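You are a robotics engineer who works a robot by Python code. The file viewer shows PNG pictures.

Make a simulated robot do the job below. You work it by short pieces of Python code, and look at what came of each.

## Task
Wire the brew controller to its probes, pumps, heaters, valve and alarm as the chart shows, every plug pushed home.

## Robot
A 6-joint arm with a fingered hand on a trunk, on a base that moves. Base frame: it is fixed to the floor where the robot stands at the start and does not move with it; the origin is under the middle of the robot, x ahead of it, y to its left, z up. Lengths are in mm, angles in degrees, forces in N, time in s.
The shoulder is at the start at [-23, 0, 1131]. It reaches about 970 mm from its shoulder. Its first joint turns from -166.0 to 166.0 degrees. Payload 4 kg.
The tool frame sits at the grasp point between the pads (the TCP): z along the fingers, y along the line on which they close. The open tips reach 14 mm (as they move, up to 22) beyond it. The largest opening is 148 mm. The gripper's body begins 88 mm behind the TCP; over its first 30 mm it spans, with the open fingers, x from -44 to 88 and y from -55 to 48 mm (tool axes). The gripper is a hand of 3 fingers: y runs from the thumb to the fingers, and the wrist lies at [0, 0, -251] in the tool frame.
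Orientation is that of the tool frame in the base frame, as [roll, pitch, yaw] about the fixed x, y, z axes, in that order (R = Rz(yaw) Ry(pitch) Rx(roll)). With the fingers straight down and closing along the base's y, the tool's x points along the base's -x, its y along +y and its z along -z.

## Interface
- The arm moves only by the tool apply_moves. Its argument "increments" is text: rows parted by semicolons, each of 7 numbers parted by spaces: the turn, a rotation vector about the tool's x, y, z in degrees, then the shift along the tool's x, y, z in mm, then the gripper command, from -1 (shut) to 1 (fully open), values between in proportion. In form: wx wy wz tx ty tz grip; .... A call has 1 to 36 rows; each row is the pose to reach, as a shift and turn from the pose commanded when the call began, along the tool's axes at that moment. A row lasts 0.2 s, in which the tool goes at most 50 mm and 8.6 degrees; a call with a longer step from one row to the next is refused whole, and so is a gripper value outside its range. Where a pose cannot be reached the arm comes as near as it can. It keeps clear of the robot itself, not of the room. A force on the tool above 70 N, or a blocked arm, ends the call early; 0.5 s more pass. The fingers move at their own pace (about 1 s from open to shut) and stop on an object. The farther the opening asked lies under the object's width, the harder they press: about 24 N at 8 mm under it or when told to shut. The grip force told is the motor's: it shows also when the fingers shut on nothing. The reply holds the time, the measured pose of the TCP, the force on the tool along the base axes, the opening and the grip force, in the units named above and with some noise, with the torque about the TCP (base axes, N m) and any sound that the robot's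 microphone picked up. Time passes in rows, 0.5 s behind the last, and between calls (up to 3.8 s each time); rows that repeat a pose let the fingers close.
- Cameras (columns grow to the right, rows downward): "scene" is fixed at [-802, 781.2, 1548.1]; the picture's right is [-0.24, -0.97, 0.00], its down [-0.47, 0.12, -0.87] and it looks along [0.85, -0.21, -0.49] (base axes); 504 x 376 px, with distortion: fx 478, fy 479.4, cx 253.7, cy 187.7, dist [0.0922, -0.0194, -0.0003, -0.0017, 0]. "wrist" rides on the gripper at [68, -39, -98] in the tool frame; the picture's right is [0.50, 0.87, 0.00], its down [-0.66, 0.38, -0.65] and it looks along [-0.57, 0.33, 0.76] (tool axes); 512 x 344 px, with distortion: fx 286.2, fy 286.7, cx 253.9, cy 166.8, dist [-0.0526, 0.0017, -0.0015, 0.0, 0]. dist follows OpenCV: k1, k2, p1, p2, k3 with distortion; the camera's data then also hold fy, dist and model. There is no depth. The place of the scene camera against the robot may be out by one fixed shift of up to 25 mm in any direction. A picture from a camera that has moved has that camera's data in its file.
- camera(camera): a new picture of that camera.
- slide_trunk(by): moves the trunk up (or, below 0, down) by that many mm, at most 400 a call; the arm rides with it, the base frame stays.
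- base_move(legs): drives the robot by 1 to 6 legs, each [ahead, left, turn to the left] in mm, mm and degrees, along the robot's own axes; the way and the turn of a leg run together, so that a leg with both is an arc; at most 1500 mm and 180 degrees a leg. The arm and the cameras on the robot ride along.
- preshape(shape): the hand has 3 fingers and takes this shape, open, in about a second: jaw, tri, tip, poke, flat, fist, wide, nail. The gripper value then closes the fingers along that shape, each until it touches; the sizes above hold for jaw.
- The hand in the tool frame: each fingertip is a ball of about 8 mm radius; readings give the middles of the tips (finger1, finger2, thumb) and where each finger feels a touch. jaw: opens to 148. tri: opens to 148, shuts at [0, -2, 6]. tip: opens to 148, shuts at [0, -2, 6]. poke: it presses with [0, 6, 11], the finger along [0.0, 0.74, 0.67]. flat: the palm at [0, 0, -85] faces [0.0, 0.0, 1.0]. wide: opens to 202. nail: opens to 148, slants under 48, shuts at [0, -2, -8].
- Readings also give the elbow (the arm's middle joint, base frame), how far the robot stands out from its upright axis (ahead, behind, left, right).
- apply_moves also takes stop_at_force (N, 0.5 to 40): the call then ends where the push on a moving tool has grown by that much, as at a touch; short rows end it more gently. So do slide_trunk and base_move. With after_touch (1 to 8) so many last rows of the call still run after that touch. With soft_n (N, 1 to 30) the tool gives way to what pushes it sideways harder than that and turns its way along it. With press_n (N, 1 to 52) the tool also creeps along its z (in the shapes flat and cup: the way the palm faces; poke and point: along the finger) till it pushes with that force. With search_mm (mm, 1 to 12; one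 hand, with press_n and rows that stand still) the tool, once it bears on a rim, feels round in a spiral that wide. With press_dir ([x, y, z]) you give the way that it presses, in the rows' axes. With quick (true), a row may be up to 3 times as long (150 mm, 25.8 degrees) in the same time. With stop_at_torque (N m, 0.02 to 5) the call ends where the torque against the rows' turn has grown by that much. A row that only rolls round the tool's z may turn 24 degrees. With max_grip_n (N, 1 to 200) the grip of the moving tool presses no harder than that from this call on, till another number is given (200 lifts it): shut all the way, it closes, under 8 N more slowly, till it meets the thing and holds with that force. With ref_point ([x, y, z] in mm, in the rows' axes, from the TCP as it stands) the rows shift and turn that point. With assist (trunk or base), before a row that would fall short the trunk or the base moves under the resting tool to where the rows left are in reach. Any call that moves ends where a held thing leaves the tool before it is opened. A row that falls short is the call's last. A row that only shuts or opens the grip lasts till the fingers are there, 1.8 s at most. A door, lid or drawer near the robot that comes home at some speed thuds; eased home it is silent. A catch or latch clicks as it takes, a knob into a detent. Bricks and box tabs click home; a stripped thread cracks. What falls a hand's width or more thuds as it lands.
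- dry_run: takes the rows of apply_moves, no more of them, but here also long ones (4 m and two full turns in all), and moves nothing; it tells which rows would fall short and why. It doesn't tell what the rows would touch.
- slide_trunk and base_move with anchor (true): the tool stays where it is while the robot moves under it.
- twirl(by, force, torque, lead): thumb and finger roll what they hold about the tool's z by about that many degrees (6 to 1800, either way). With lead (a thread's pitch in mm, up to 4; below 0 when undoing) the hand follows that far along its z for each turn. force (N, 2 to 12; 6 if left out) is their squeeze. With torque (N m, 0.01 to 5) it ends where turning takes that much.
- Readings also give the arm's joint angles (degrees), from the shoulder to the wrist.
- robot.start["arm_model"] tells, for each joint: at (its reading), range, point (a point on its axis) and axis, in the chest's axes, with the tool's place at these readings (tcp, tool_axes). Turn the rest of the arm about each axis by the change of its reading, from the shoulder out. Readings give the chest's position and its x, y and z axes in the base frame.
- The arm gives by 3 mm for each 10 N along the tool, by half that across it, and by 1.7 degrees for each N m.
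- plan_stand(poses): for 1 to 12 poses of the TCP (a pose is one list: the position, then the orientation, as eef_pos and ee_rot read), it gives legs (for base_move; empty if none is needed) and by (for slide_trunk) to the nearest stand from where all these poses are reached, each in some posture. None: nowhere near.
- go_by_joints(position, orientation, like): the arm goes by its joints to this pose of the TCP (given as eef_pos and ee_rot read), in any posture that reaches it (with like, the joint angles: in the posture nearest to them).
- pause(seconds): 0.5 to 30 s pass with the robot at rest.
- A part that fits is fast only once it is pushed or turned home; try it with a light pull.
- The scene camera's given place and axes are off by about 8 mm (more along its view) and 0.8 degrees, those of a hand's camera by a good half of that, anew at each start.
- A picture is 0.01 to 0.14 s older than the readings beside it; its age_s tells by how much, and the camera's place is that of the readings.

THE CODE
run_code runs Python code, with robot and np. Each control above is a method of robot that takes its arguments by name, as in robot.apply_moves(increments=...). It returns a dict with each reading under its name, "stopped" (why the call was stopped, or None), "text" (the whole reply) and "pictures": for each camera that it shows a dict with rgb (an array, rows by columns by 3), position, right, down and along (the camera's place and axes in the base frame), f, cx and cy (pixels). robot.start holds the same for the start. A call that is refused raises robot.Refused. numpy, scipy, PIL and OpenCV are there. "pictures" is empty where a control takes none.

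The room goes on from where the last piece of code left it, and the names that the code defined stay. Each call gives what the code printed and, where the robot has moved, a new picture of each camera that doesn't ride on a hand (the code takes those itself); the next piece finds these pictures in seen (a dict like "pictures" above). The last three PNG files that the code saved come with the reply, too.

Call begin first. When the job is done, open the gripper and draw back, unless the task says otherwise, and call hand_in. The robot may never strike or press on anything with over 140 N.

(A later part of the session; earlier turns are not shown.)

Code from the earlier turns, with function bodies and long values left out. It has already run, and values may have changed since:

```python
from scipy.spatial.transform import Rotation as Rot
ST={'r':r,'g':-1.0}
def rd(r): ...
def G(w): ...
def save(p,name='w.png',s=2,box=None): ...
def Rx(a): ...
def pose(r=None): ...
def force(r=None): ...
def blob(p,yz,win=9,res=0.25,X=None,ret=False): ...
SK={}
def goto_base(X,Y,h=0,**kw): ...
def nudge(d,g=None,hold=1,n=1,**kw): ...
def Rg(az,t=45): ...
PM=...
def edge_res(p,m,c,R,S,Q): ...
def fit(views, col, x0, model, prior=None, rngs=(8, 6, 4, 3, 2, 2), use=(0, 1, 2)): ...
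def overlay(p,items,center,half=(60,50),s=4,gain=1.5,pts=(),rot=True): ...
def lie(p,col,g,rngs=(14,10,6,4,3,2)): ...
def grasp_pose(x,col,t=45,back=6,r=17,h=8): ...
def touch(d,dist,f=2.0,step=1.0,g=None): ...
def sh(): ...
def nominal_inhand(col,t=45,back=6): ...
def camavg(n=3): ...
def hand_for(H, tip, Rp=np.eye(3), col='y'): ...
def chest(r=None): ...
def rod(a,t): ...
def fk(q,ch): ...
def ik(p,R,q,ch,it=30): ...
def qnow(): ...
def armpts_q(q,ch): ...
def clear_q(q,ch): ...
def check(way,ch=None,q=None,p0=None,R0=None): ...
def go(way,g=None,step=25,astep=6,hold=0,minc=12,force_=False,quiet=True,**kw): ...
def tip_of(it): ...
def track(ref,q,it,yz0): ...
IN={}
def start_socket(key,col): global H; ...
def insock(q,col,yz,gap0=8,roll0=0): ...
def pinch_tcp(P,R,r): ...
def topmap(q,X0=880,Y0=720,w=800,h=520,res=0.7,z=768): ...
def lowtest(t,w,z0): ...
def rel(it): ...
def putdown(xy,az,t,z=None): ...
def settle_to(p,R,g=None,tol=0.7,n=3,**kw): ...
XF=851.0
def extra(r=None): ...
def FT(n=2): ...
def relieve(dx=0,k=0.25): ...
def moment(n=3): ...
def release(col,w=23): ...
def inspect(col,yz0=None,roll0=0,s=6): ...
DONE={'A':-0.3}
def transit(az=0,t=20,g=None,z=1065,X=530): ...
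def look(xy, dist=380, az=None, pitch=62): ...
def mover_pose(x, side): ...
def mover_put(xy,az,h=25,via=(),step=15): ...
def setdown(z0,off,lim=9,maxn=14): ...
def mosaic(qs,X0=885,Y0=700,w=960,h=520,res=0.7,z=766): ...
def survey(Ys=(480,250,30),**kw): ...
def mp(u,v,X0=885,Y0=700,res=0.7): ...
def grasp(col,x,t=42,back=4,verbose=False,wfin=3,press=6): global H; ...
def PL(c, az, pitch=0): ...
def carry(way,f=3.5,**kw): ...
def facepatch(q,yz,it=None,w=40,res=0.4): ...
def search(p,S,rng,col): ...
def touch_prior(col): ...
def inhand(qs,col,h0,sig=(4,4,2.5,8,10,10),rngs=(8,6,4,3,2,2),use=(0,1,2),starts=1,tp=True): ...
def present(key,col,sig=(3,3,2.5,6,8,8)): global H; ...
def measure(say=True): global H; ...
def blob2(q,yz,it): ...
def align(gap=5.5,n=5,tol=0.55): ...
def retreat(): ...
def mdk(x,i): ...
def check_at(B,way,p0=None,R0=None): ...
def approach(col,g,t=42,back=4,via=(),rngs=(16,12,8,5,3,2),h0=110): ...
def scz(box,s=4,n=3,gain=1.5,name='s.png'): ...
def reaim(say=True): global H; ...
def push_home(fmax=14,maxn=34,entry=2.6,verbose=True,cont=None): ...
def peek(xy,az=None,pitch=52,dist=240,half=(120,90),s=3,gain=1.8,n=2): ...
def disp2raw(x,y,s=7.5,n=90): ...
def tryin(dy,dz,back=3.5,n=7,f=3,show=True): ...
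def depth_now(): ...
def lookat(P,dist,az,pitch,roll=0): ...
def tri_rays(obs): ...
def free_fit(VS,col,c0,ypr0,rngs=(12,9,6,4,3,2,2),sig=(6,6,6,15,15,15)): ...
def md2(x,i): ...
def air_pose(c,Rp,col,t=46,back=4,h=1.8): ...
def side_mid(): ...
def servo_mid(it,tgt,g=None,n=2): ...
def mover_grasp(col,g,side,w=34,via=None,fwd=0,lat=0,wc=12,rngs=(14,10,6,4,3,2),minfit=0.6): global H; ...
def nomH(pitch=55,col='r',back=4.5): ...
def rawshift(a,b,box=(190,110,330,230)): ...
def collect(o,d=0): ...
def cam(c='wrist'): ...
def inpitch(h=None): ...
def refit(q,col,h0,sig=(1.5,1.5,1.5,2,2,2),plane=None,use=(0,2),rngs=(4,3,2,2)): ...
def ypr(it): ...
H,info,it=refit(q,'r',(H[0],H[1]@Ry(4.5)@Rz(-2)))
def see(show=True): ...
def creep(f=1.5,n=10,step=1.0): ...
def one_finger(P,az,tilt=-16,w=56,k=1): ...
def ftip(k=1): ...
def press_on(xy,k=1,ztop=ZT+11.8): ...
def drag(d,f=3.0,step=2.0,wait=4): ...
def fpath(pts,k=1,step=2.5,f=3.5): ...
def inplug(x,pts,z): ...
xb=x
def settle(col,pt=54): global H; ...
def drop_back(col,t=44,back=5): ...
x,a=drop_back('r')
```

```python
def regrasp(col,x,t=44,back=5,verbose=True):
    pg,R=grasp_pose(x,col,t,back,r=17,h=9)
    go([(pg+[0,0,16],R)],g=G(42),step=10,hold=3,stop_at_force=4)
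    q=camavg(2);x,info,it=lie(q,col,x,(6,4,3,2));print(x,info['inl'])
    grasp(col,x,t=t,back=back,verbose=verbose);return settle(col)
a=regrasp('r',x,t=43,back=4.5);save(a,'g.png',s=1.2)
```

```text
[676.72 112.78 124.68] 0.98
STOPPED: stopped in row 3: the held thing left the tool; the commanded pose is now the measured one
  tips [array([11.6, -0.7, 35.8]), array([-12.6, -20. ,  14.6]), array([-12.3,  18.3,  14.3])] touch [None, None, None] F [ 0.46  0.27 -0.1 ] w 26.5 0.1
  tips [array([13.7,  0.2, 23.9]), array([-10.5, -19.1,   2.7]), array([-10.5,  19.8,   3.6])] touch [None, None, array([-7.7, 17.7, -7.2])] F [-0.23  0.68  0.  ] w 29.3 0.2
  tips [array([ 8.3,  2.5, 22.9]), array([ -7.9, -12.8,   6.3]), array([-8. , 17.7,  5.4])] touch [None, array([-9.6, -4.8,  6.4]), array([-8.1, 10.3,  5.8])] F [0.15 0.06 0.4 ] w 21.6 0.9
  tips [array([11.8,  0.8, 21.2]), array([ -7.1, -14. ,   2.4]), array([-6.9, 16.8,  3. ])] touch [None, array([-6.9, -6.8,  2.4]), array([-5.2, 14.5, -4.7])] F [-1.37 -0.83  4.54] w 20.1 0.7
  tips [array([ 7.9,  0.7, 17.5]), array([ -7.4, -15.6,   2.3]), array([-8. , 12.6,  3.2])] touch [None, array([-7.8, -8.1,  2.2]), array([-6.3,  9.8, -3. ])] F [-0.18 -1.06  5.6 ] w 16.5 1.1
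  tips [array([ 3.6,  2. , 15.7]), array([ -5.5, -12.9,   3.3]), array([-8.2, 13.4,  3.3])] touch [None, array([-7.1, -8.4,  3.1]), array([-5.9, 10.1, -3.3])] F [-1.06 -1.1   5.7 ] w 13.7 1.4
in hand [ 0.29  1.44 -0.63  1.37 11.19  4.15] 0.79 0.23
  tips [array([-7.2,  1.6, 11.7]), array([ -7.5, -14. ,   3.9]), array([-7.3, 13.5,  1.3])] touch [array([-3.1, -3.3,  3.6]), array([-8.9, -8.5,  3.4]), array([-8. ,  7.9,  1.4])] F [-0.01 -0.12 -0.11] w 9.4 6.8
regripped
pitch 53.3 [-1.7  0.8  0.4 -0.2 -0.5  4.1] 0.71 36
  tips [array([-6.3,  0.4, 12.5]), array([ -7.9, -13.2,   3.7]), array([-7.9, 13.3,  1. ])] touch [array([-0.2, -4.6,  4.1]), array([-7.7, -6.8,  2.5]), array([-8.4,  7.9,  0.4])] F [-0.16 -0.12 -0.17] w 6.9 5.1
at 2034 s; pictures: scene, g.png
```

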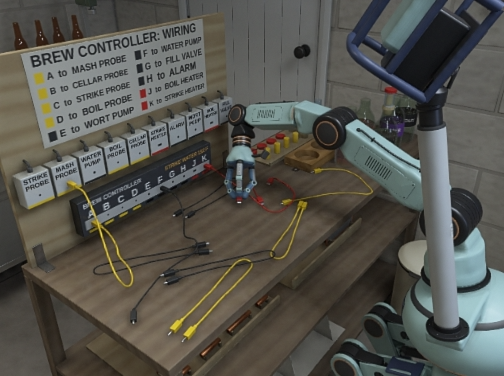

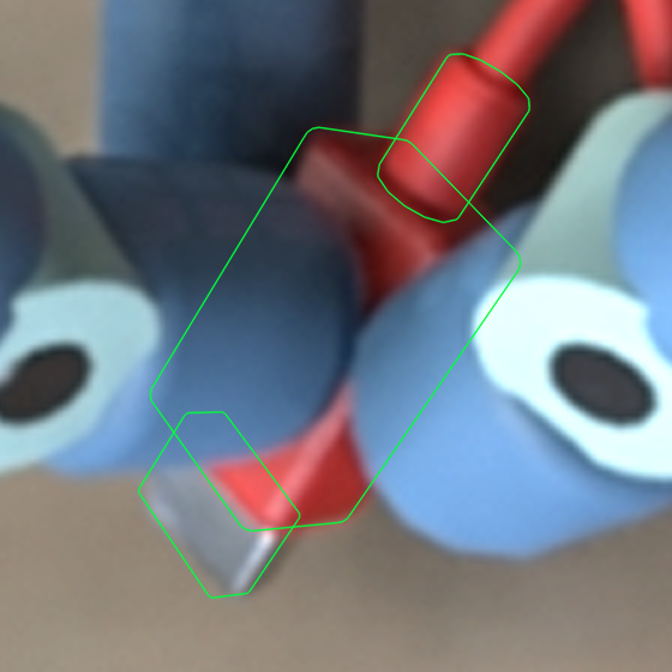

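```python
c=pose()[0]+pose()[1]@H[0];print(c)
carry([PL((660,150,790),110,10),PL((650,185,783),85,10)],quiet=False);sh()
x,a=drop_back('r');save(a,s=1)
a=regrasp('r',x,t=43,back=4.5);save(a,'g.png',s=1.2)
```

```text
[675.61 113.57 782.2 ]
{'air': 273, 'amber': 424, 'stout': 528, 'pale': 340, 'wheat': 242, 'panel': 24, 'table': 26, 'lim': 18, 'j6': 54, 'err': np.float64(0.0), 'q': array([ -3.,  20.,  96.,  54.,  55., -53.])}
p [647.72 178.4  794.7 ] F [ 0.96 -0.23 -0.2 ] w 6.8 4.7 [[3.2, 2.6, 1.9], [-10.0, 10.7, 6.6], [0.3, -13.8, 6.7]] [[-1.6, 4.4, 10.7], [-7.9, 5.4, 6.8], [-2.3, -8.7, 7.1]] {}
[646.98 183.92 115.3 ] 1.0
[646.43 184.64 115.05] 1.0
  tips [array([14. , -1.8, 34.3]), array([-10.2, -20.3,  13. ]), array([-10.1,  17.5,  11.8])] touch [None, None, None] F [-0.08 -0.23  0.07] w 29.6 0.0
  tips [array([12.6,  0.8, 25.5]), array([-11.2, -18. ,   2.6]), array([-11.5,  20.2,   3. ])] touch [None, None, array([-9.5, 20.4, -6.7])] F [ 0.06 -0.42  1.8 ] w 28.1 0.0
  tips [array([ 9.8,  1. , 22.5]), array([-10.5, -15.2,   4.7]), array([-10.6,  16.9,   3. ])] touch [None, None, None] F [-0.19  0.18  0.32] w 24.1 2.6
  tips [array([10.9,  3. , 21.3]), array([ -9.6, -13.5,   2. ]), array([-8.9, 16.6,  3.1])] touch [None, array([ -7. , -10.4,  -4.2]), array([-6.2, 14.8, -6.4])] F [-1.69 -0.19  5.43] w 22.3 0.5
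  tips [array([ 7. ,  1.2, 17.1]), array([ -9.6, -15.8,   1.1]), array([-8.7, 13.1,  2.3])] touch [None, array([ -9.1, -10.1,   1.3]), array([-7.2, 10.1, -3.8])] F [0.92 0.18 5.1 ] w 18.6 3.0
  tips [array([-3.4, -0.1, 12.5]), array([ -5.6, -14.2,   2. ]), array([-8. , 11.4,  1.9])] touch [array([ 0.1, -1.7,  3.9]), array([ -6.2, -10.1,   0.8]), array([-7. ,  6.3,  0.3])] F [-0.82 -0.44  6.38] w 18.3 14.2
in hand [ 1.15  0.66 -2.56 -1.04  3.61  0.7 ] 0.67 0.23
  tips [array([-11.5,   0.6,  12.6]), array([-10. , -13.3,   2. ]), array([-10.4,  12.2,   3.8])] touch [array([-8.4, -0.6,  4.8]), array([-9.5, -9.4,  2. ]), array([-10.2,   6.9,   3.2])] F [-0.13  0.26 -0.31] w 18.2 16.5
pitch 51.2 [ 0.3  0.8  0.6  0.3 -2.8 -0.1] 0.87 40
  tips [array([-9.3,  0.4, 13.1]), array([ -9.5, -13.3,   1.9]), array([-10.2,  12.2,   3. ])] touch [array([-5. ,  1.4,  3.9]), array([-9.9, -9. ,  2.2]), array([-9.1,  7.7,  2.7])] F [-0.02  0.06 -0.22] w 17.6 16.3
at 2063 s; pictures: scene, w.png, g.png
```

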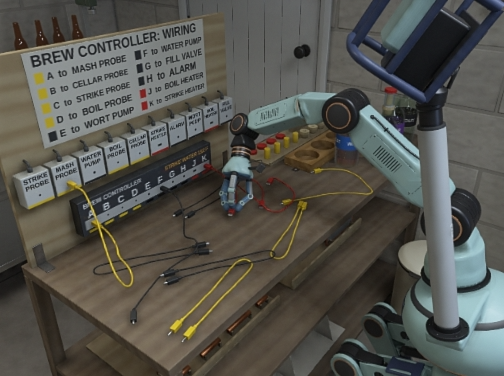

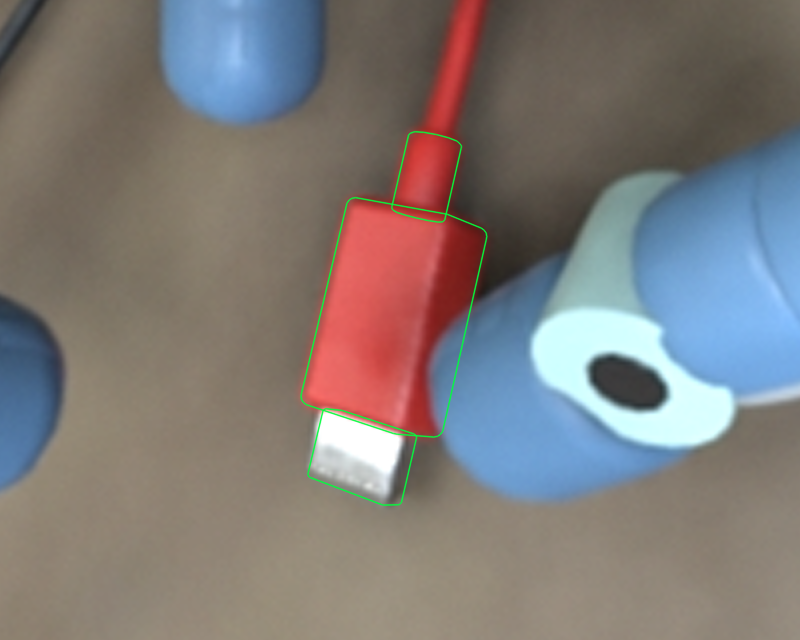

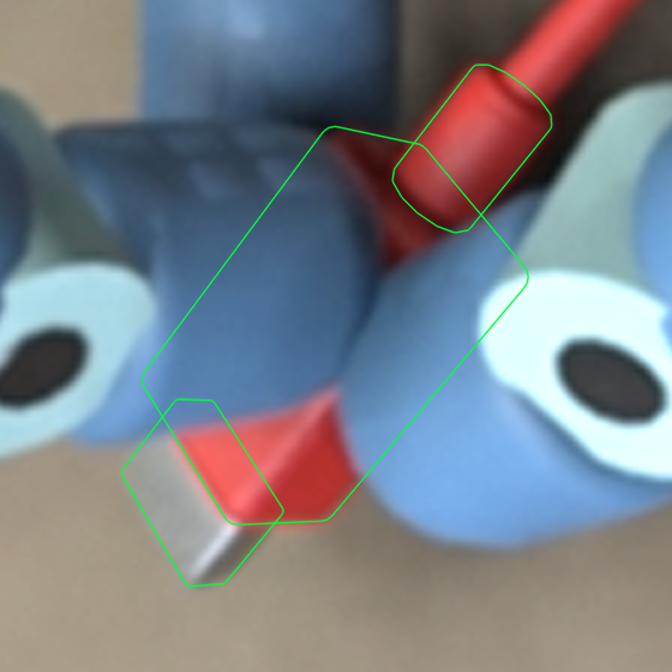

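```python
def aim(key,col,Rp=None):
    global H
    IN.update(key=key,col=col,goff=0,T0=np.zeros(3))
    def level():
        if col=='r': return np.eye(3)
        return Rx(np.clip(Rot.from_matrix(pose()[1]@H[1]).as_euler('ZYX',degrees=True)[2],-10,10))
    p_,R_=hand_for(H,(XF-22,*SK[key]),level(),col);go([(p_,R_)],step=10,astep=4,hold=3,stop_at_force=4)
    q=camavg(3);H,info,it=refit(q,col,H,sig=(1.5,1.5,1.5,2,1.5,1.5),rngs=(5,4,3,2,2));print('refit',info['x'].round(1),info['inl'],'pitch %.1f'%inpitch())
    b=blob(q,SK[key]+[0,0.8],win=11 if col!='r' else 13);print('hole',b,'map',SK[key])
    if b is None or np.linalg.norm(b-SK[key])>4.5: save(overlay(q,[it],np.r_[XF,SK[key]],(80,70),5,pts=[np.r_[XF,SK[key]]]));raise RuntimeError('hole?')
    IN.update(hole=b,ref=facepatch(q,b,it),Href=H)
    a0=overlay(q,[it],it[1]+[10,0,0],(45,45),5,gain=2)
    p_,R_=hand_for(H,(XF-8,*(b-[0.2,0.3])),level(),col);go([(p_,R_)],step=5,astep=3,hold=3,stop_at_force=3)
    a=see();IN['hole']=IN['hb']
    for i in range(3):
        d=IN['d3']-[6.5,0,0]
        if np.linalg.norm(d[1:])<0.6: break
        nudge(d*[1,.85,.85],hold=2);a=see()
    IN['hole']=IN['hb']
    return np.hstack([a0,a])
carry([PL((650,180,830),100,10),PL((660,150,860),40,5)],quiet=False)
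goto_base(30,-40,anchor=True)
carry([PL((720,135,860),0,0),PL((780,128,842),0,0)],quiet=False);sh()
a=aim('J','r');b_=creep();save(a,'a.png',s=1.3);save(b_,s=1.2)
```

```text
{'air': 312, 'amber': 462, 'stout': 565, 'pale': 357, 'wheat': 258, 'panel': 77, 'table': 40, 'lim': 33, 'j6': 24, 'err': np.float64(0.0), 'q': array([ -7.,   1., 113.,  64.,  25., -27.])}
base [ 30.97 -37.81  -0.05]
{'air': 353, 'amber': 499, 'stout': 609, 'pale': 403, 'wheat': 304, 'panel': 73, 'table': 79, 'lim': 33, 'j6': 7, 'err': np.float64(0.2), 'q': array([-18.,  26.,  80., -58.,  20., 124.])}
p [773.25 125.93 852.9 ] F [ 0.36 -0.02  0.9 ] w 17.4 24.4 [[-1.1, -0.2, -2.3], [-12.5, 7.9, 5.2], [-0.7, -12.6, 4.0]] [[-3.3, -4.0, 4.9], [-12.0, 3.7, 5.2], [-2.0, -9.3, 4.3]] {}
refit [-0.4 -0.1 -0.4  0.6  0.   1.4] 0.96 pitch 51.2
hole [128.43 828.69] map [128.19 827.68]
hole [130.33 829.93] tip->hole [7.05 0.2  0.97]
hole [129.39 830.04] tip->hole [ 6.45 -0.59 -0.19]
hole [128.57 829.33] tip->hole [6.6  0.21 0.34]
steps 8 F [-2.58 -0.03  0.78] model tip [851.35 129.11 828.67]
at 2097 s; pictures: scene, a.png, w.png
```

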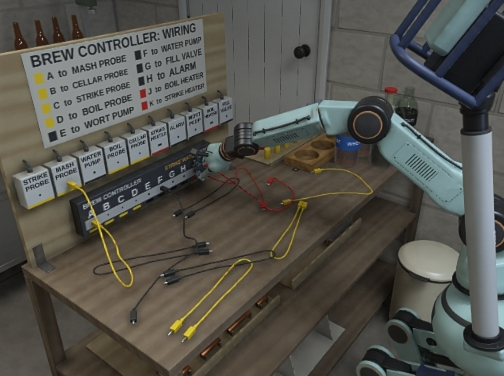

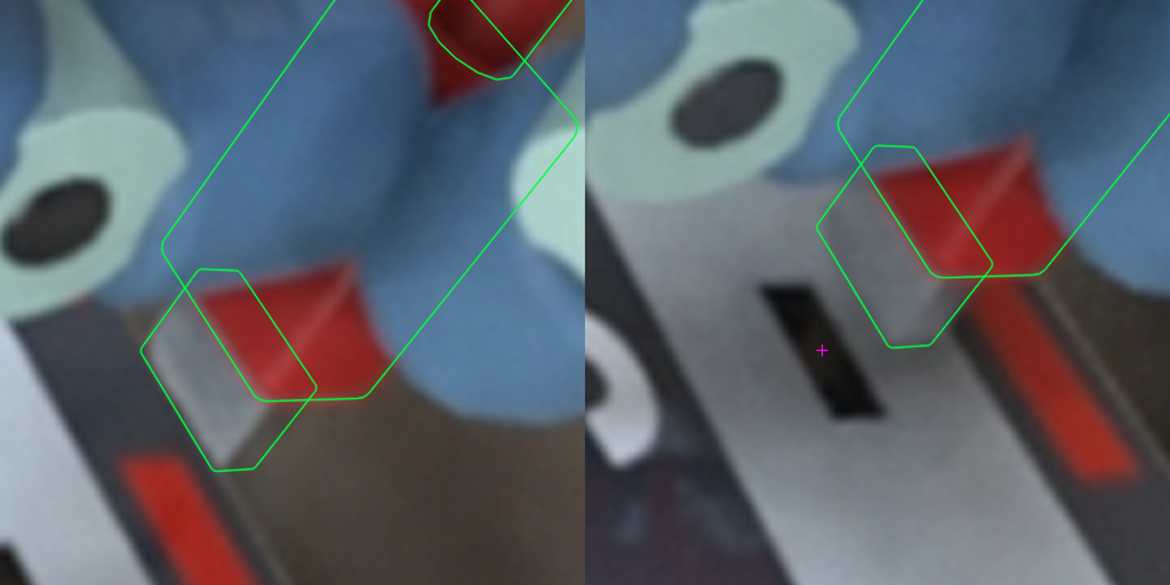

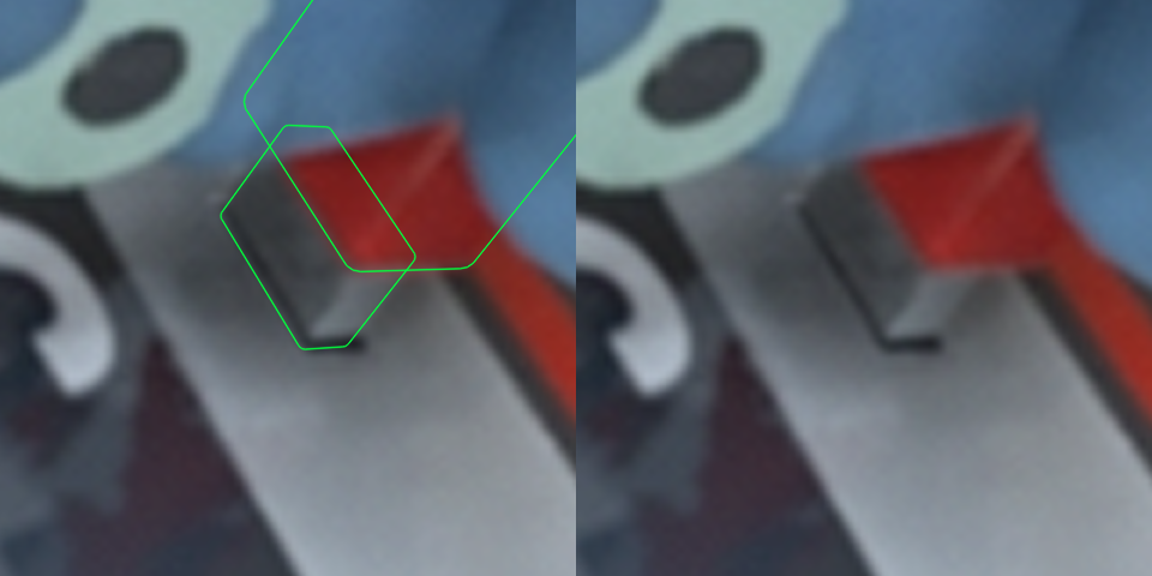

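```python
def finish(cont=1.5,fmax=15,maxn=20):
    g=push_home(cont=cont,maxn=maxn,fmax=fmax);gap,inl=depth_now();print('gap',gap,inl,ypr(IN['it2']),force())
    t=tip_of(IN['it2'])-[6,0,0];a=overlay(IN['q2'],[IN['it2']],t,(55,55),5,gain=2)
    if gap<1.6 and inl>0.5 and force()[0]<-11:
        release(IN['col']);b_=inspect(IN['col'],s=5);DONE[IN['key']]=IN['sock'];a=np.hstack([a,b_]);IN['ok']=True
    else: print('NOT RELEASED');IN['ok']=False
    save(a,s=1.1)
nudge([0,0.3,0.3],hold=1)
finish(1.0)
```

```text
2.3 F[-2.9 -0.2  0.4] M[ 8. 17.] 
 2.8 F[-4.3  0.7  0.7] M[-8.  1.] 
 5.6 F[-5.3  0.5  1.1] M[15. -9.] 
 6.2 F[-7.3  0.2  0.9] M[-9. -1.] 
 6.7 F[-7.9  0.2  1.3] M[-21.  10.] 
 6.6 F[-9.9  0.   1.8] M[ 3. -2.] 
 8.8 F[-7.7 -0.5  1.2] M[-21.  25.] 
10.0 F[-7.6  0.9  1.2] M[-7. -8.] 
11.4 F[-10.2   0.1   1.1] M[-36.  12.] 
11.8 F[-13.    0.5   1.6] M[-33.  10.]  gap -0.4 (0.77)
11.2 F[-15.2  -0.7   1.6] M[-39.  34.]  gap 0.0 (0.91)
gap 0.012299609565843639 0.91 [-0.   0.9  1.8] [-15.21  -0.71   1.54]
opened [0.25 0.03 0.65] None
gap -0.1 [128.64 827.88   0.01  -0.6   -0.45] hole [129.39 828.79] 5.3 0.94 0.03 0.36
at 2126 s; pictures: scene, w.png
```

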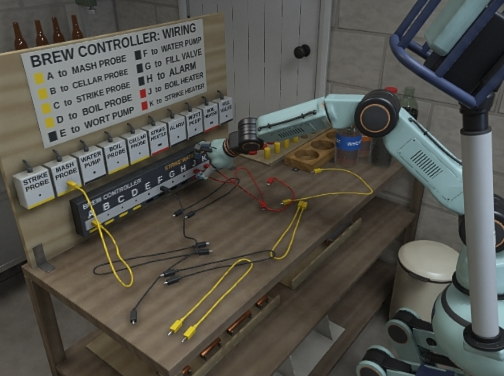

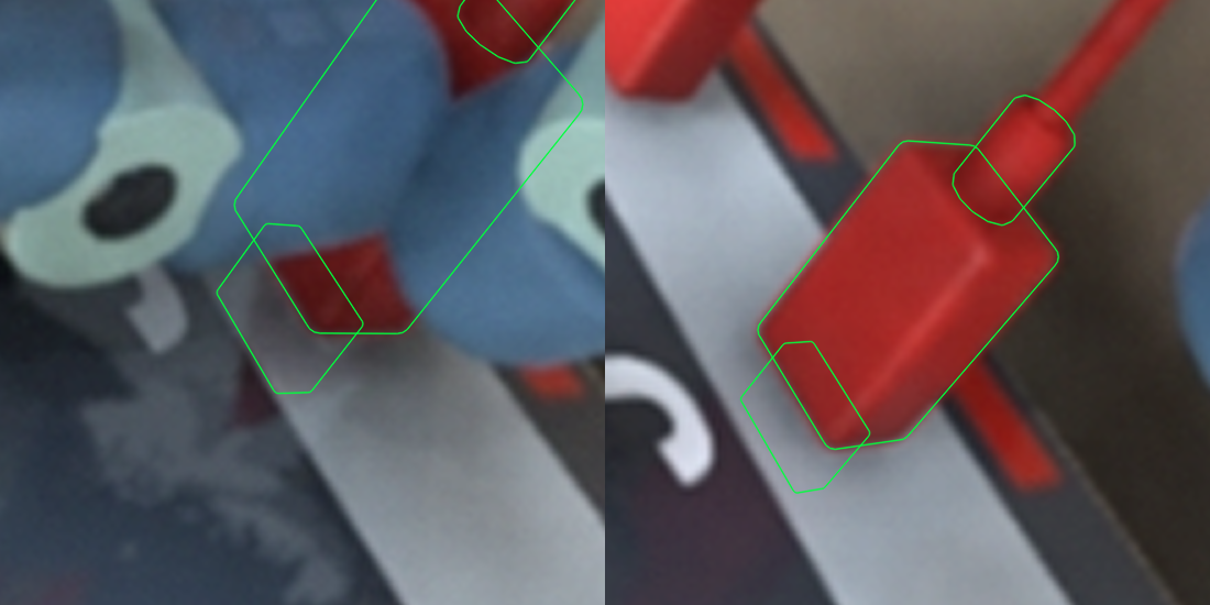

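```python
retreat();goto_base(40,120);QS=survey(Ys=(330,110,-110))
```

```text
base [ 41.12 113.06   0.15]
at 2141 s; pictures: scene, o.png
```

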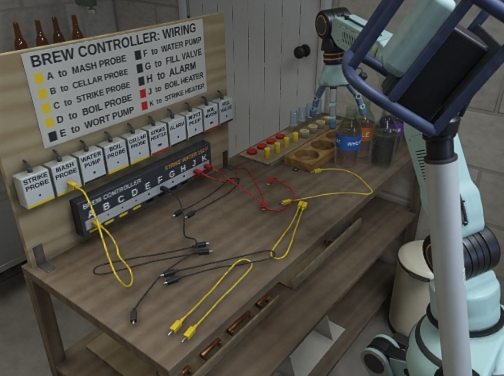

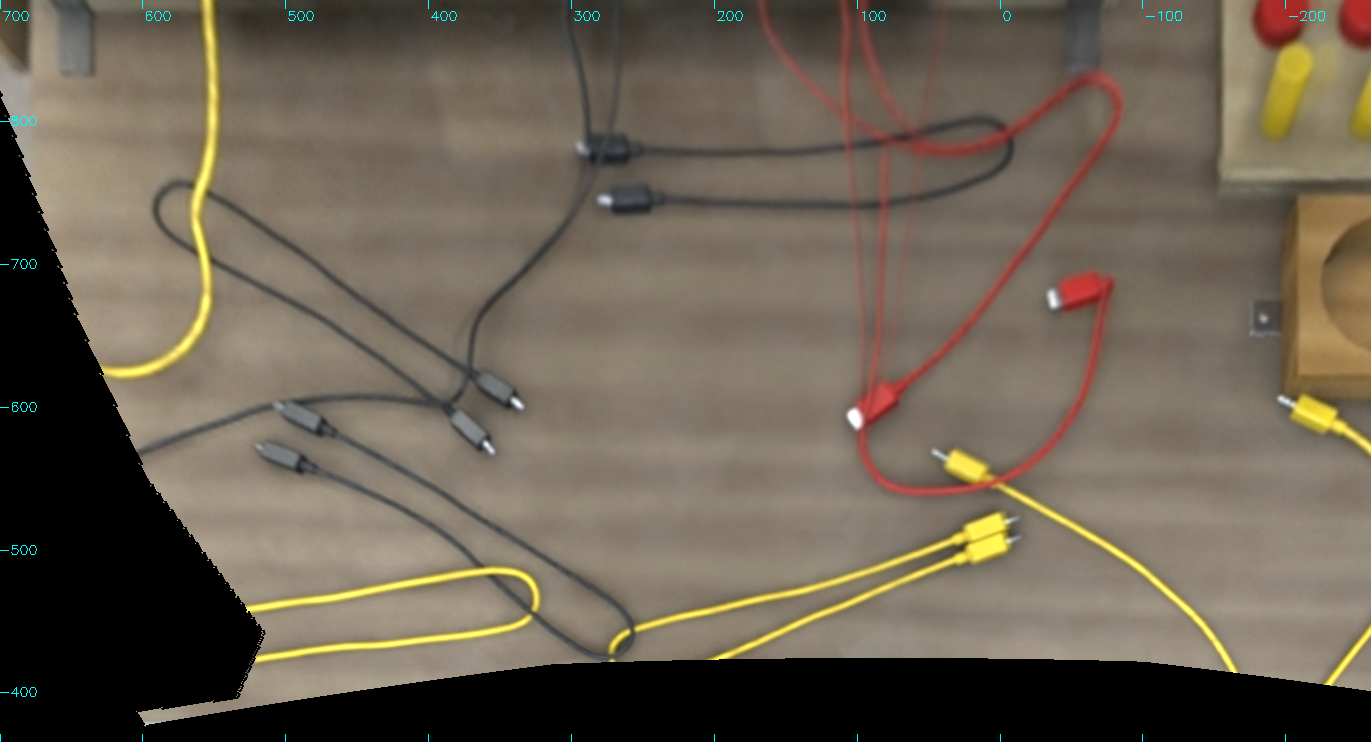

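```python
goto_base(100,90)
x,a=approach('k',(745,259,90),t=43,back=4.5,via=[((660,200,920),Rg(60,20))],h0=80,rngs=(10,8,5,3,2));save(a,s=1.1)
```

```text
base [98.46 92.32  0.05]
far [746.27 259.49  92.02] 1.0 0.05
near [745.74 259.9   92.09] 1.0 0.04
at 2148 s; pictures: scene, w.png
```

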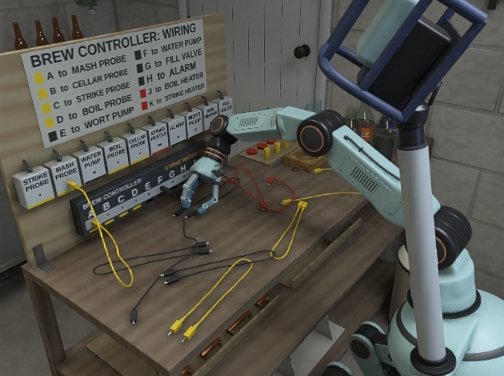

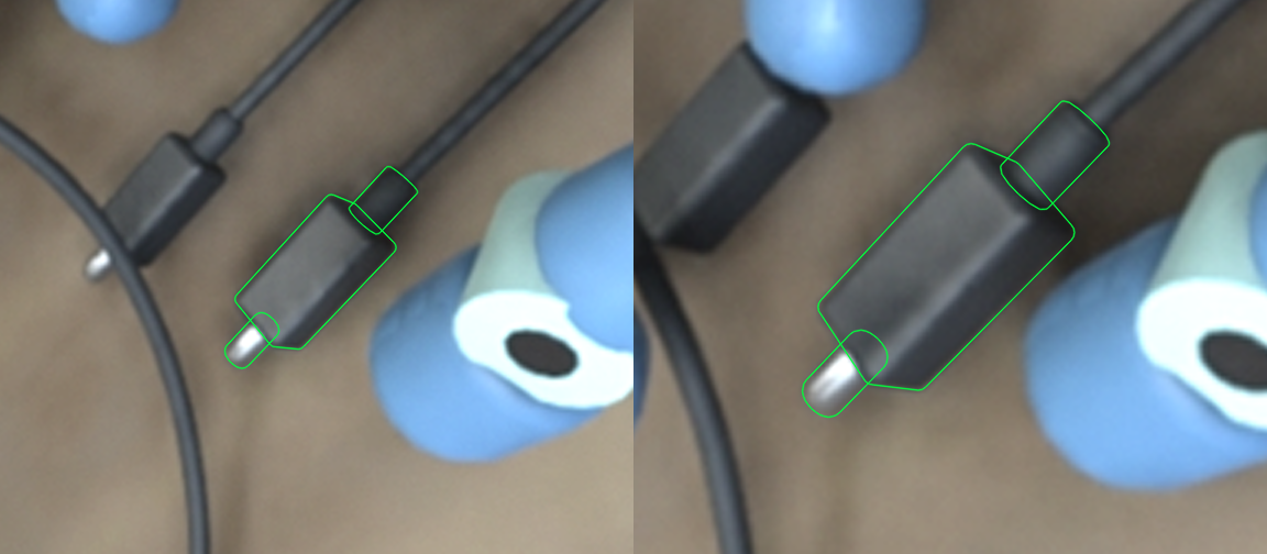

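```python
grasp('k',x,t=43,back=4.5);a=settle('k',pt=56);save(a,'g.png',s=1.2)
```

```text
in hand [ 0.94  0.07 -3.73 -1.55  9.38 -4.23] 0.52 0.13
  tips [array([-8.2, -1.1, 14.3]), array([ -7.1, -14.9,   6.9]), array([-10.4,   8.4,   5.6])] touch [array([-3.2, -4.2,  6.1]), array([-7.1, -9.6,  6.6]), array([-9.3,  4.3,  6.2])] F [-0.08 -0.09 -0.34] w 11.7 16.9
pitch 58.4 [ 0.4  1.2 -0.3  0.2  2.5  2.5] 0.84 22
  tips [array([-9.7,  1.4, 12.3]), array([ -9.9, -12. ,   3.6]), array([-9.8, 10.8,  3.3])] touch [array([-4.4, -2.2,  4.7]), array([-10.3,  -7. ,   4.9]), array([-9.6,  6.6,  3.9])] F [-0.05 -0.06 -0.17] w 11.7 16.7
at 2166 s; pictures: scene, g.png
```

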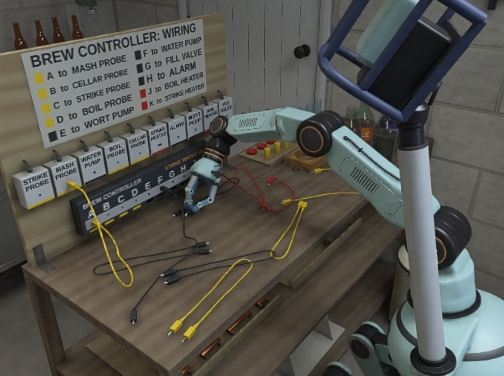

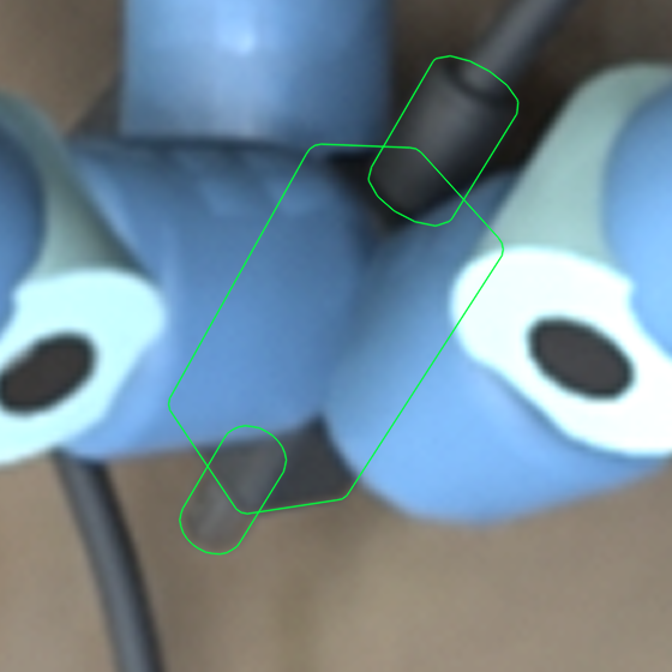

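```python
carry([PL((715,265,820),95,15),PL((600,310,870),110,25),PL((520,260,1000),80,25)],quiet=False);sh()
scz((130,130,330,290),4,name='s1.png')
goto_base(-70,70,stop_at_force=4);sh()
scz((130,130,330,290),4)
```

```text
{'air': 386, 'amber': 536, 'stout': 641, 'pale': 451, 'wheat': 350, 'panel': 42, 'table': 37, 'lim': 37, 'j6': 71, 'err': np.float64(0.0), 'q': array([ -5., -11.,  97.,  32.,  71., -22.])}
p [ 516.52  254.67 1014.7 ] F [-0.44  0.09 -0.4 ] w 12.2 16.8 [[2.9, 2.4, 1.7], [-9.5, 8.9, 5.1], [0.0, -11.2, 3.6]] [[-1.6, 3.6, 8.7], [-7.9, 4.3, 4.3], [-1.9, -6.8, 4.2]] {}
base [-70.51  71.86  -0.05]
p [ 349.55  230.91 1014.3 ] F [-0.24 -0.32 -0.2 ] w 11.9 16.6 [[2.9, 2.4, 1.7], [-9.5, 8.9, 5.1], [0.0, -11.2, 3.6]] [[-0.7, 3.0, 7.8], [-8.0, 5.2, 4.9], [-1.4, -5.9, 3.4]] {}
at 2185 s; pictures: scene, s1.png, s.png
```

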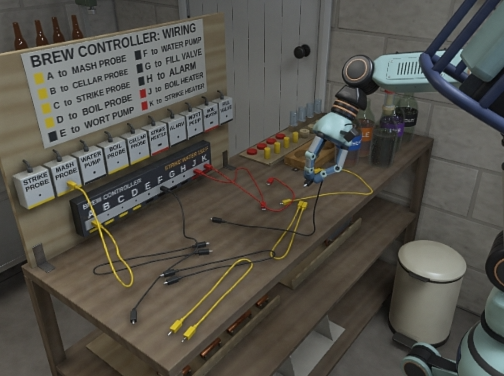

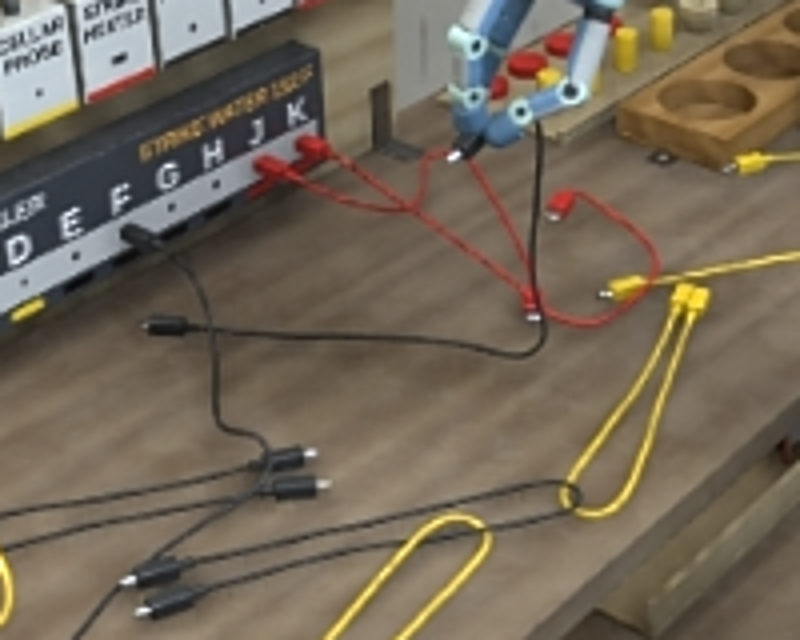

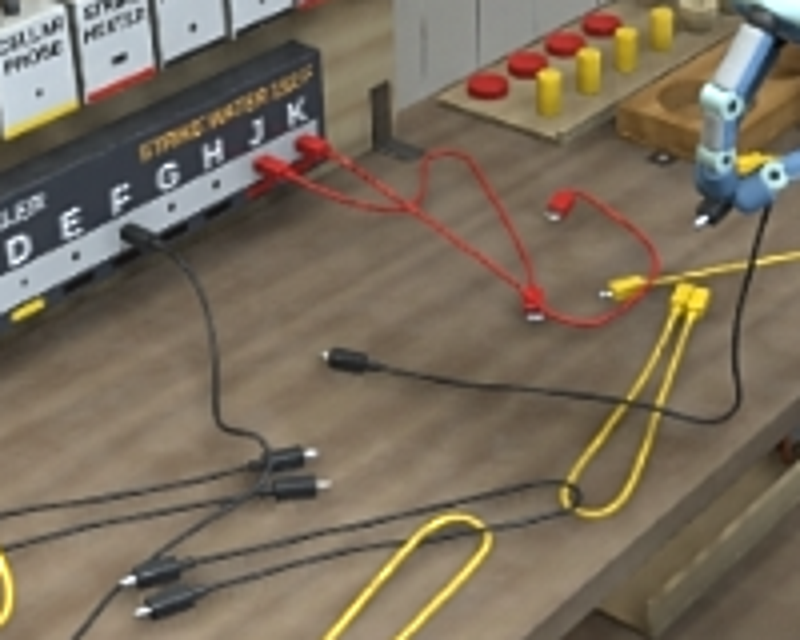

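```python
carry([PL((420,190,980),30,20)],quiet=False)
goto_base(20,0,stop_at_force=4);sh()
carry([PL((620,165,900),0,12),PL((720,170,865),0,3),PL((780,176,842),0,0)],quiet=False);sh()
a=aim('H','k');b_=creep();save(a,'a.png',s=1.3);save(b_,s=1.2)
```

```text
{'air': 466, 'amber': 621, 'stout': 713, 'pale': 559, 'wheat': 470, 'panel': 421, 'table': 227, 'lim': 37, 'j6': 37, 'err': np.float64(0.0), 'q': array([-10., -17., 109.,  14.,  37.,  32.])}
base [19.88 -3.18 -0.15]
p [501.55 117.22 992.4 ] F [ 0.59 -0.71 -0.6 ] w 11.9 16.6 [[2.9, 2.4, 1.7], [-9.5, 8.9, 5.1], [0.0, -11.2, 3.6]] [[-1.8, 3.2, 9.6], [-8.1, 5.2, 4.9], [-2.4, -6.6, 4.1]] {}
{'air': 413, 'amber': 567, 'stout': 654, 'pale': 486, 'wheat': 387, 'panel': 80, 'table': 73, 'lim': 13, 'j6': 21, 'err': np.float64(0.2), 'q': array([-20.,  27.,  82., -91.,  21., 159.])}
p [769.65 178.52 852.2 ] F [ 0.32  0.26 -0.4 ] w 12.8 16.7 [[2.9, 2.4, 1.7], [-9.5, 8.9, 5.1], [0.0, -11.2, 3.6]] [[-2.5, 1.5, 7.4], [-8.0, 5.9, 5.5], [-2.5, -5.3, 3.8]] {}
refit [ 0.3 -0.4 -0.1 -0.1  0.2  0.1] 1.0 pitch 58.7
hole [176.98 828.71] map [176.31 827.52]
hole [177.96 829.04] tip->hole [7.62 0.58 0.92]
hole [176.87 828.25] tip->hole [ 7.45 -0.38 -0.47]
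hole [176.98 827.77] tip->hole [ 5.94 -0.19  0.41]
steps 8 F [-1.69 -0.67  0.54] model tip [853.16 177.43 828.42]
at 2225 s; pictures: scene, a.png, w.png
```

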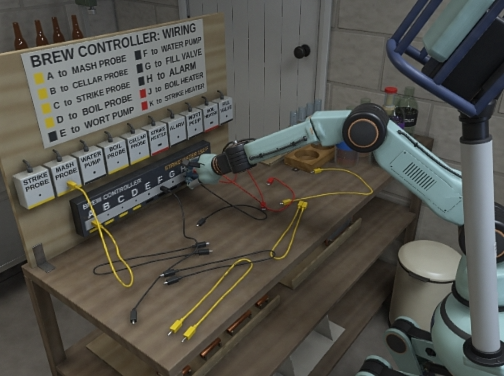

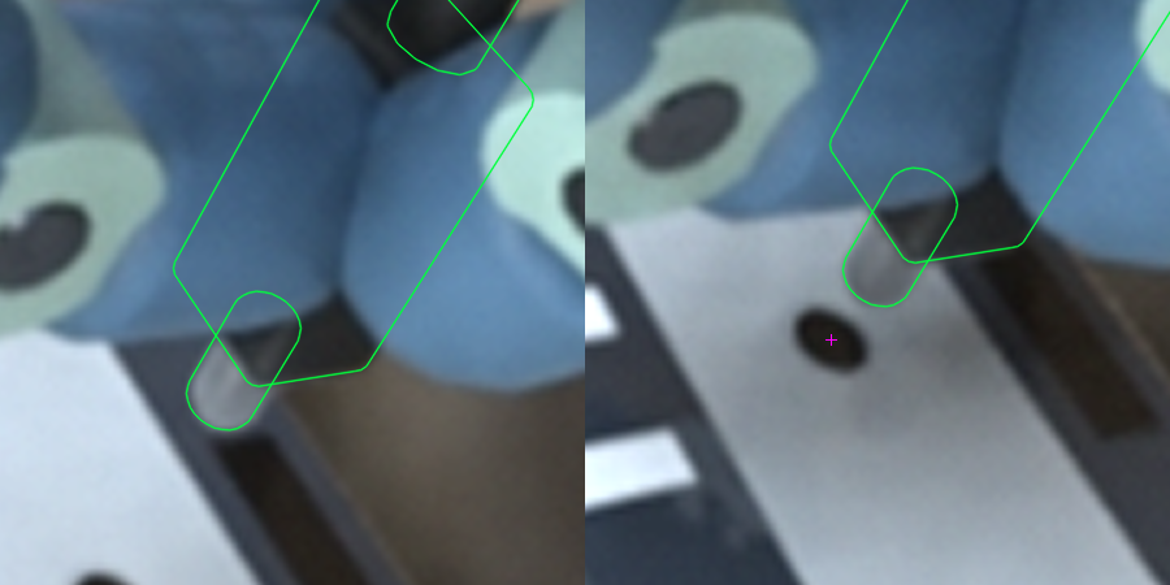

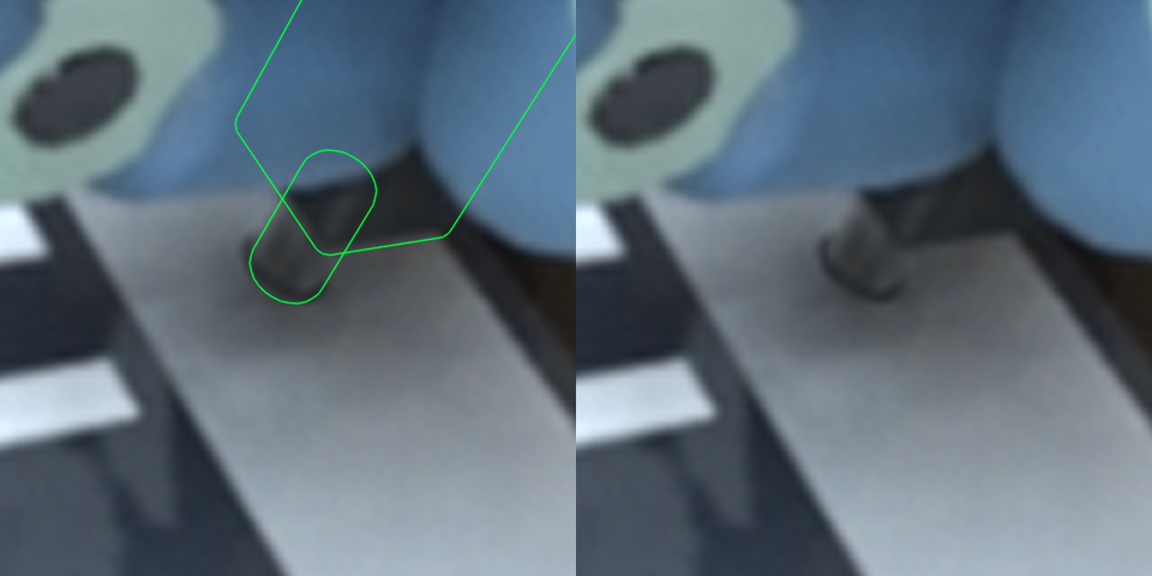

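```python
finish(2.0,fmax=14)
if IN['ok']: retreat();goto_base(40,230);QS=survey(Ys=(460,230,0))
```

```text
2.2 F[-3.2 -0.2  1.4] M[-9. 12.] 
 3.8 F[-4.2 -0.6  0.8] M[-7. -1.] 
 3.1 F[-4.8 -0.6  0.9] M[-30.  10.] 
 4.9 F[-6.9 -0.4  2.3] M[-18.   9.] 
 4.3 F[-8.1 -0.8  1.9] M[  6. -39.] 
 6.3 F[-9.8 -0.9  2.6] M[ 2. -8.] 
 8.7 F[-7.9 -1.   1.3] M[-18.   7.] 
 9.7 F[-7.9 -0.4  2.4] M[-10.  12.] 
10.6 F[-9.8 -1.3  1.8] M[-52.   2.] 
10.3 F[-12.   -0.4   3. ] M[-27.  14.]  gap 0.5 (1.00)
10.4 F[-14.3  -1.1   3. ] M[-70.  30.]  gap 0.8 (1.00)
gap 0.8656800349298237 1.0 [-0.7  1.8 -0.2] [-14.12  -0.83   3.32]
opened [-0.    0.06  0.36] None
gap -0.8 [176.31 828.22   0.51  -1.78  -3.18] hole [177.   829.75] 8.5 0.89 0.07 0.68
base [ 38.02 235.53  -0.05]
at 2268 s; pictures: scene, w.png, o.png
```

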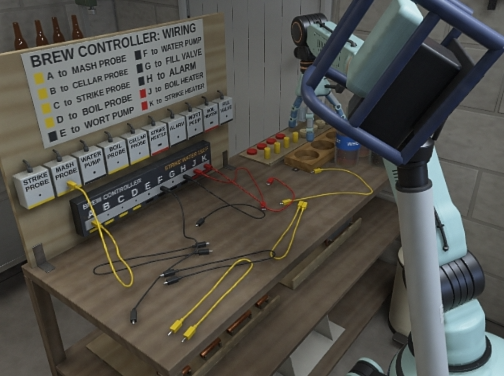

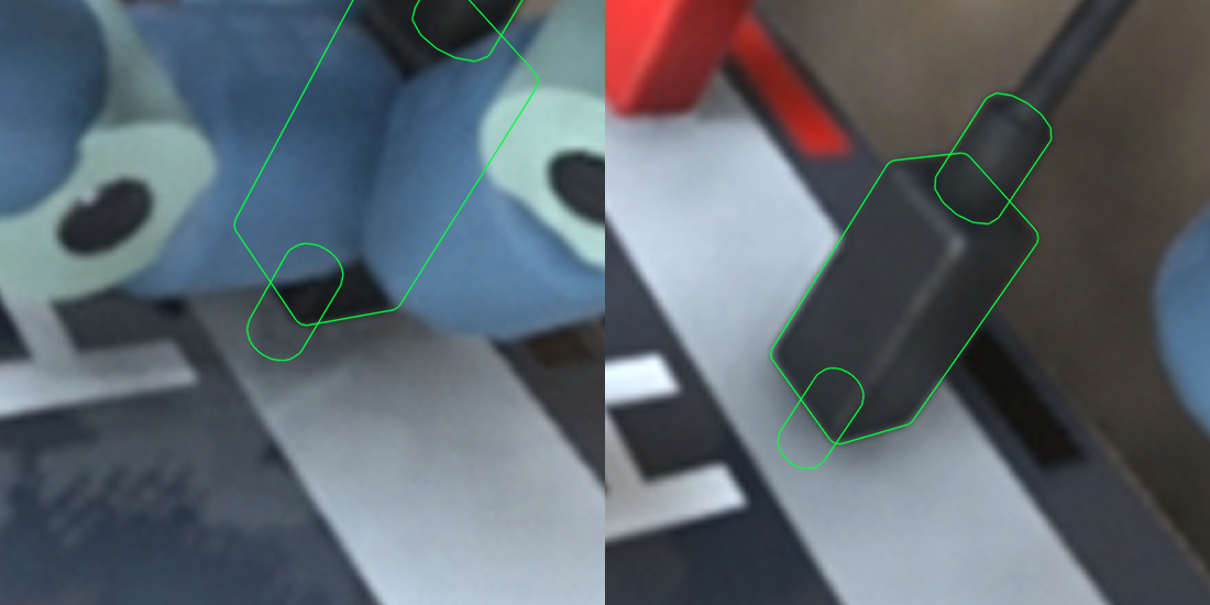

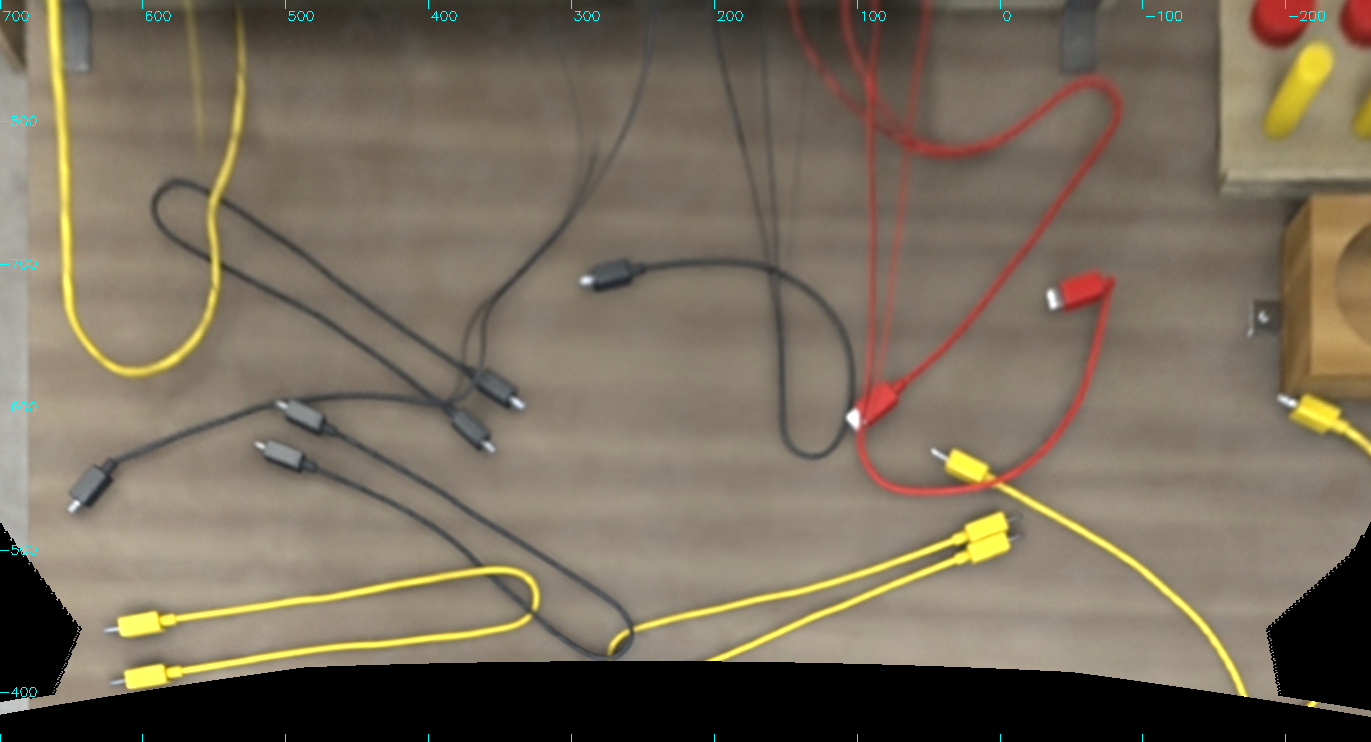

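```python
goto_base(95,110)
x,a=approach('k',(693,273,100),t=43,back=4.5,via=[((640,220,920),Rg(60,20))],h0=80,rngs=(12,8,5,3,2));save(a,s=1.0)
grasp('k',x,t=43,back=4.5);a=settle('k',pt=57);save(a,'g.png',s=1.0)
```

```text
base [ 95.9  109.17  -0.05]
far [692.43 272.74 103.33] 1.0 0.02
near [692.75 272.56 103.08] 0.89 0.12
in hand [ 0.14  1.02 -1.78  0.94  6.68  2.14] 0.83 0.12
  tips [array([-9.8, -0.5, 13.3]), array([ -9.2, -12.4,   4.2]), array([-9.1, 10.3,  2.9])] touch [array([-6.7, -1.7,  5.9]), array([-9.3, -6.9,  4.1]), array([-8.4,  5.2,  3.7])] F [0.12 0.08 0.07] w 15.2 17.2
pitch 52.7 [ 1.1  0.9 -0.3  2.8 -4.3  0.4] 0.87 27
  tips [array([-10.9,  -0.1,  13.4]), array([ -9.6, -12.2,   4.7]), array([-10.8,  10.6,   3.4])] touch [array([-6.6,  0.5,  6.1]), array([-9.9, -7.5,  4.1]), array([-9.8,  6.4,  3.5])] F [-0.01 -0.12 -0.17] w 15.4 16.7
at 2292 s; pictures: scene, w.png, g.png
```

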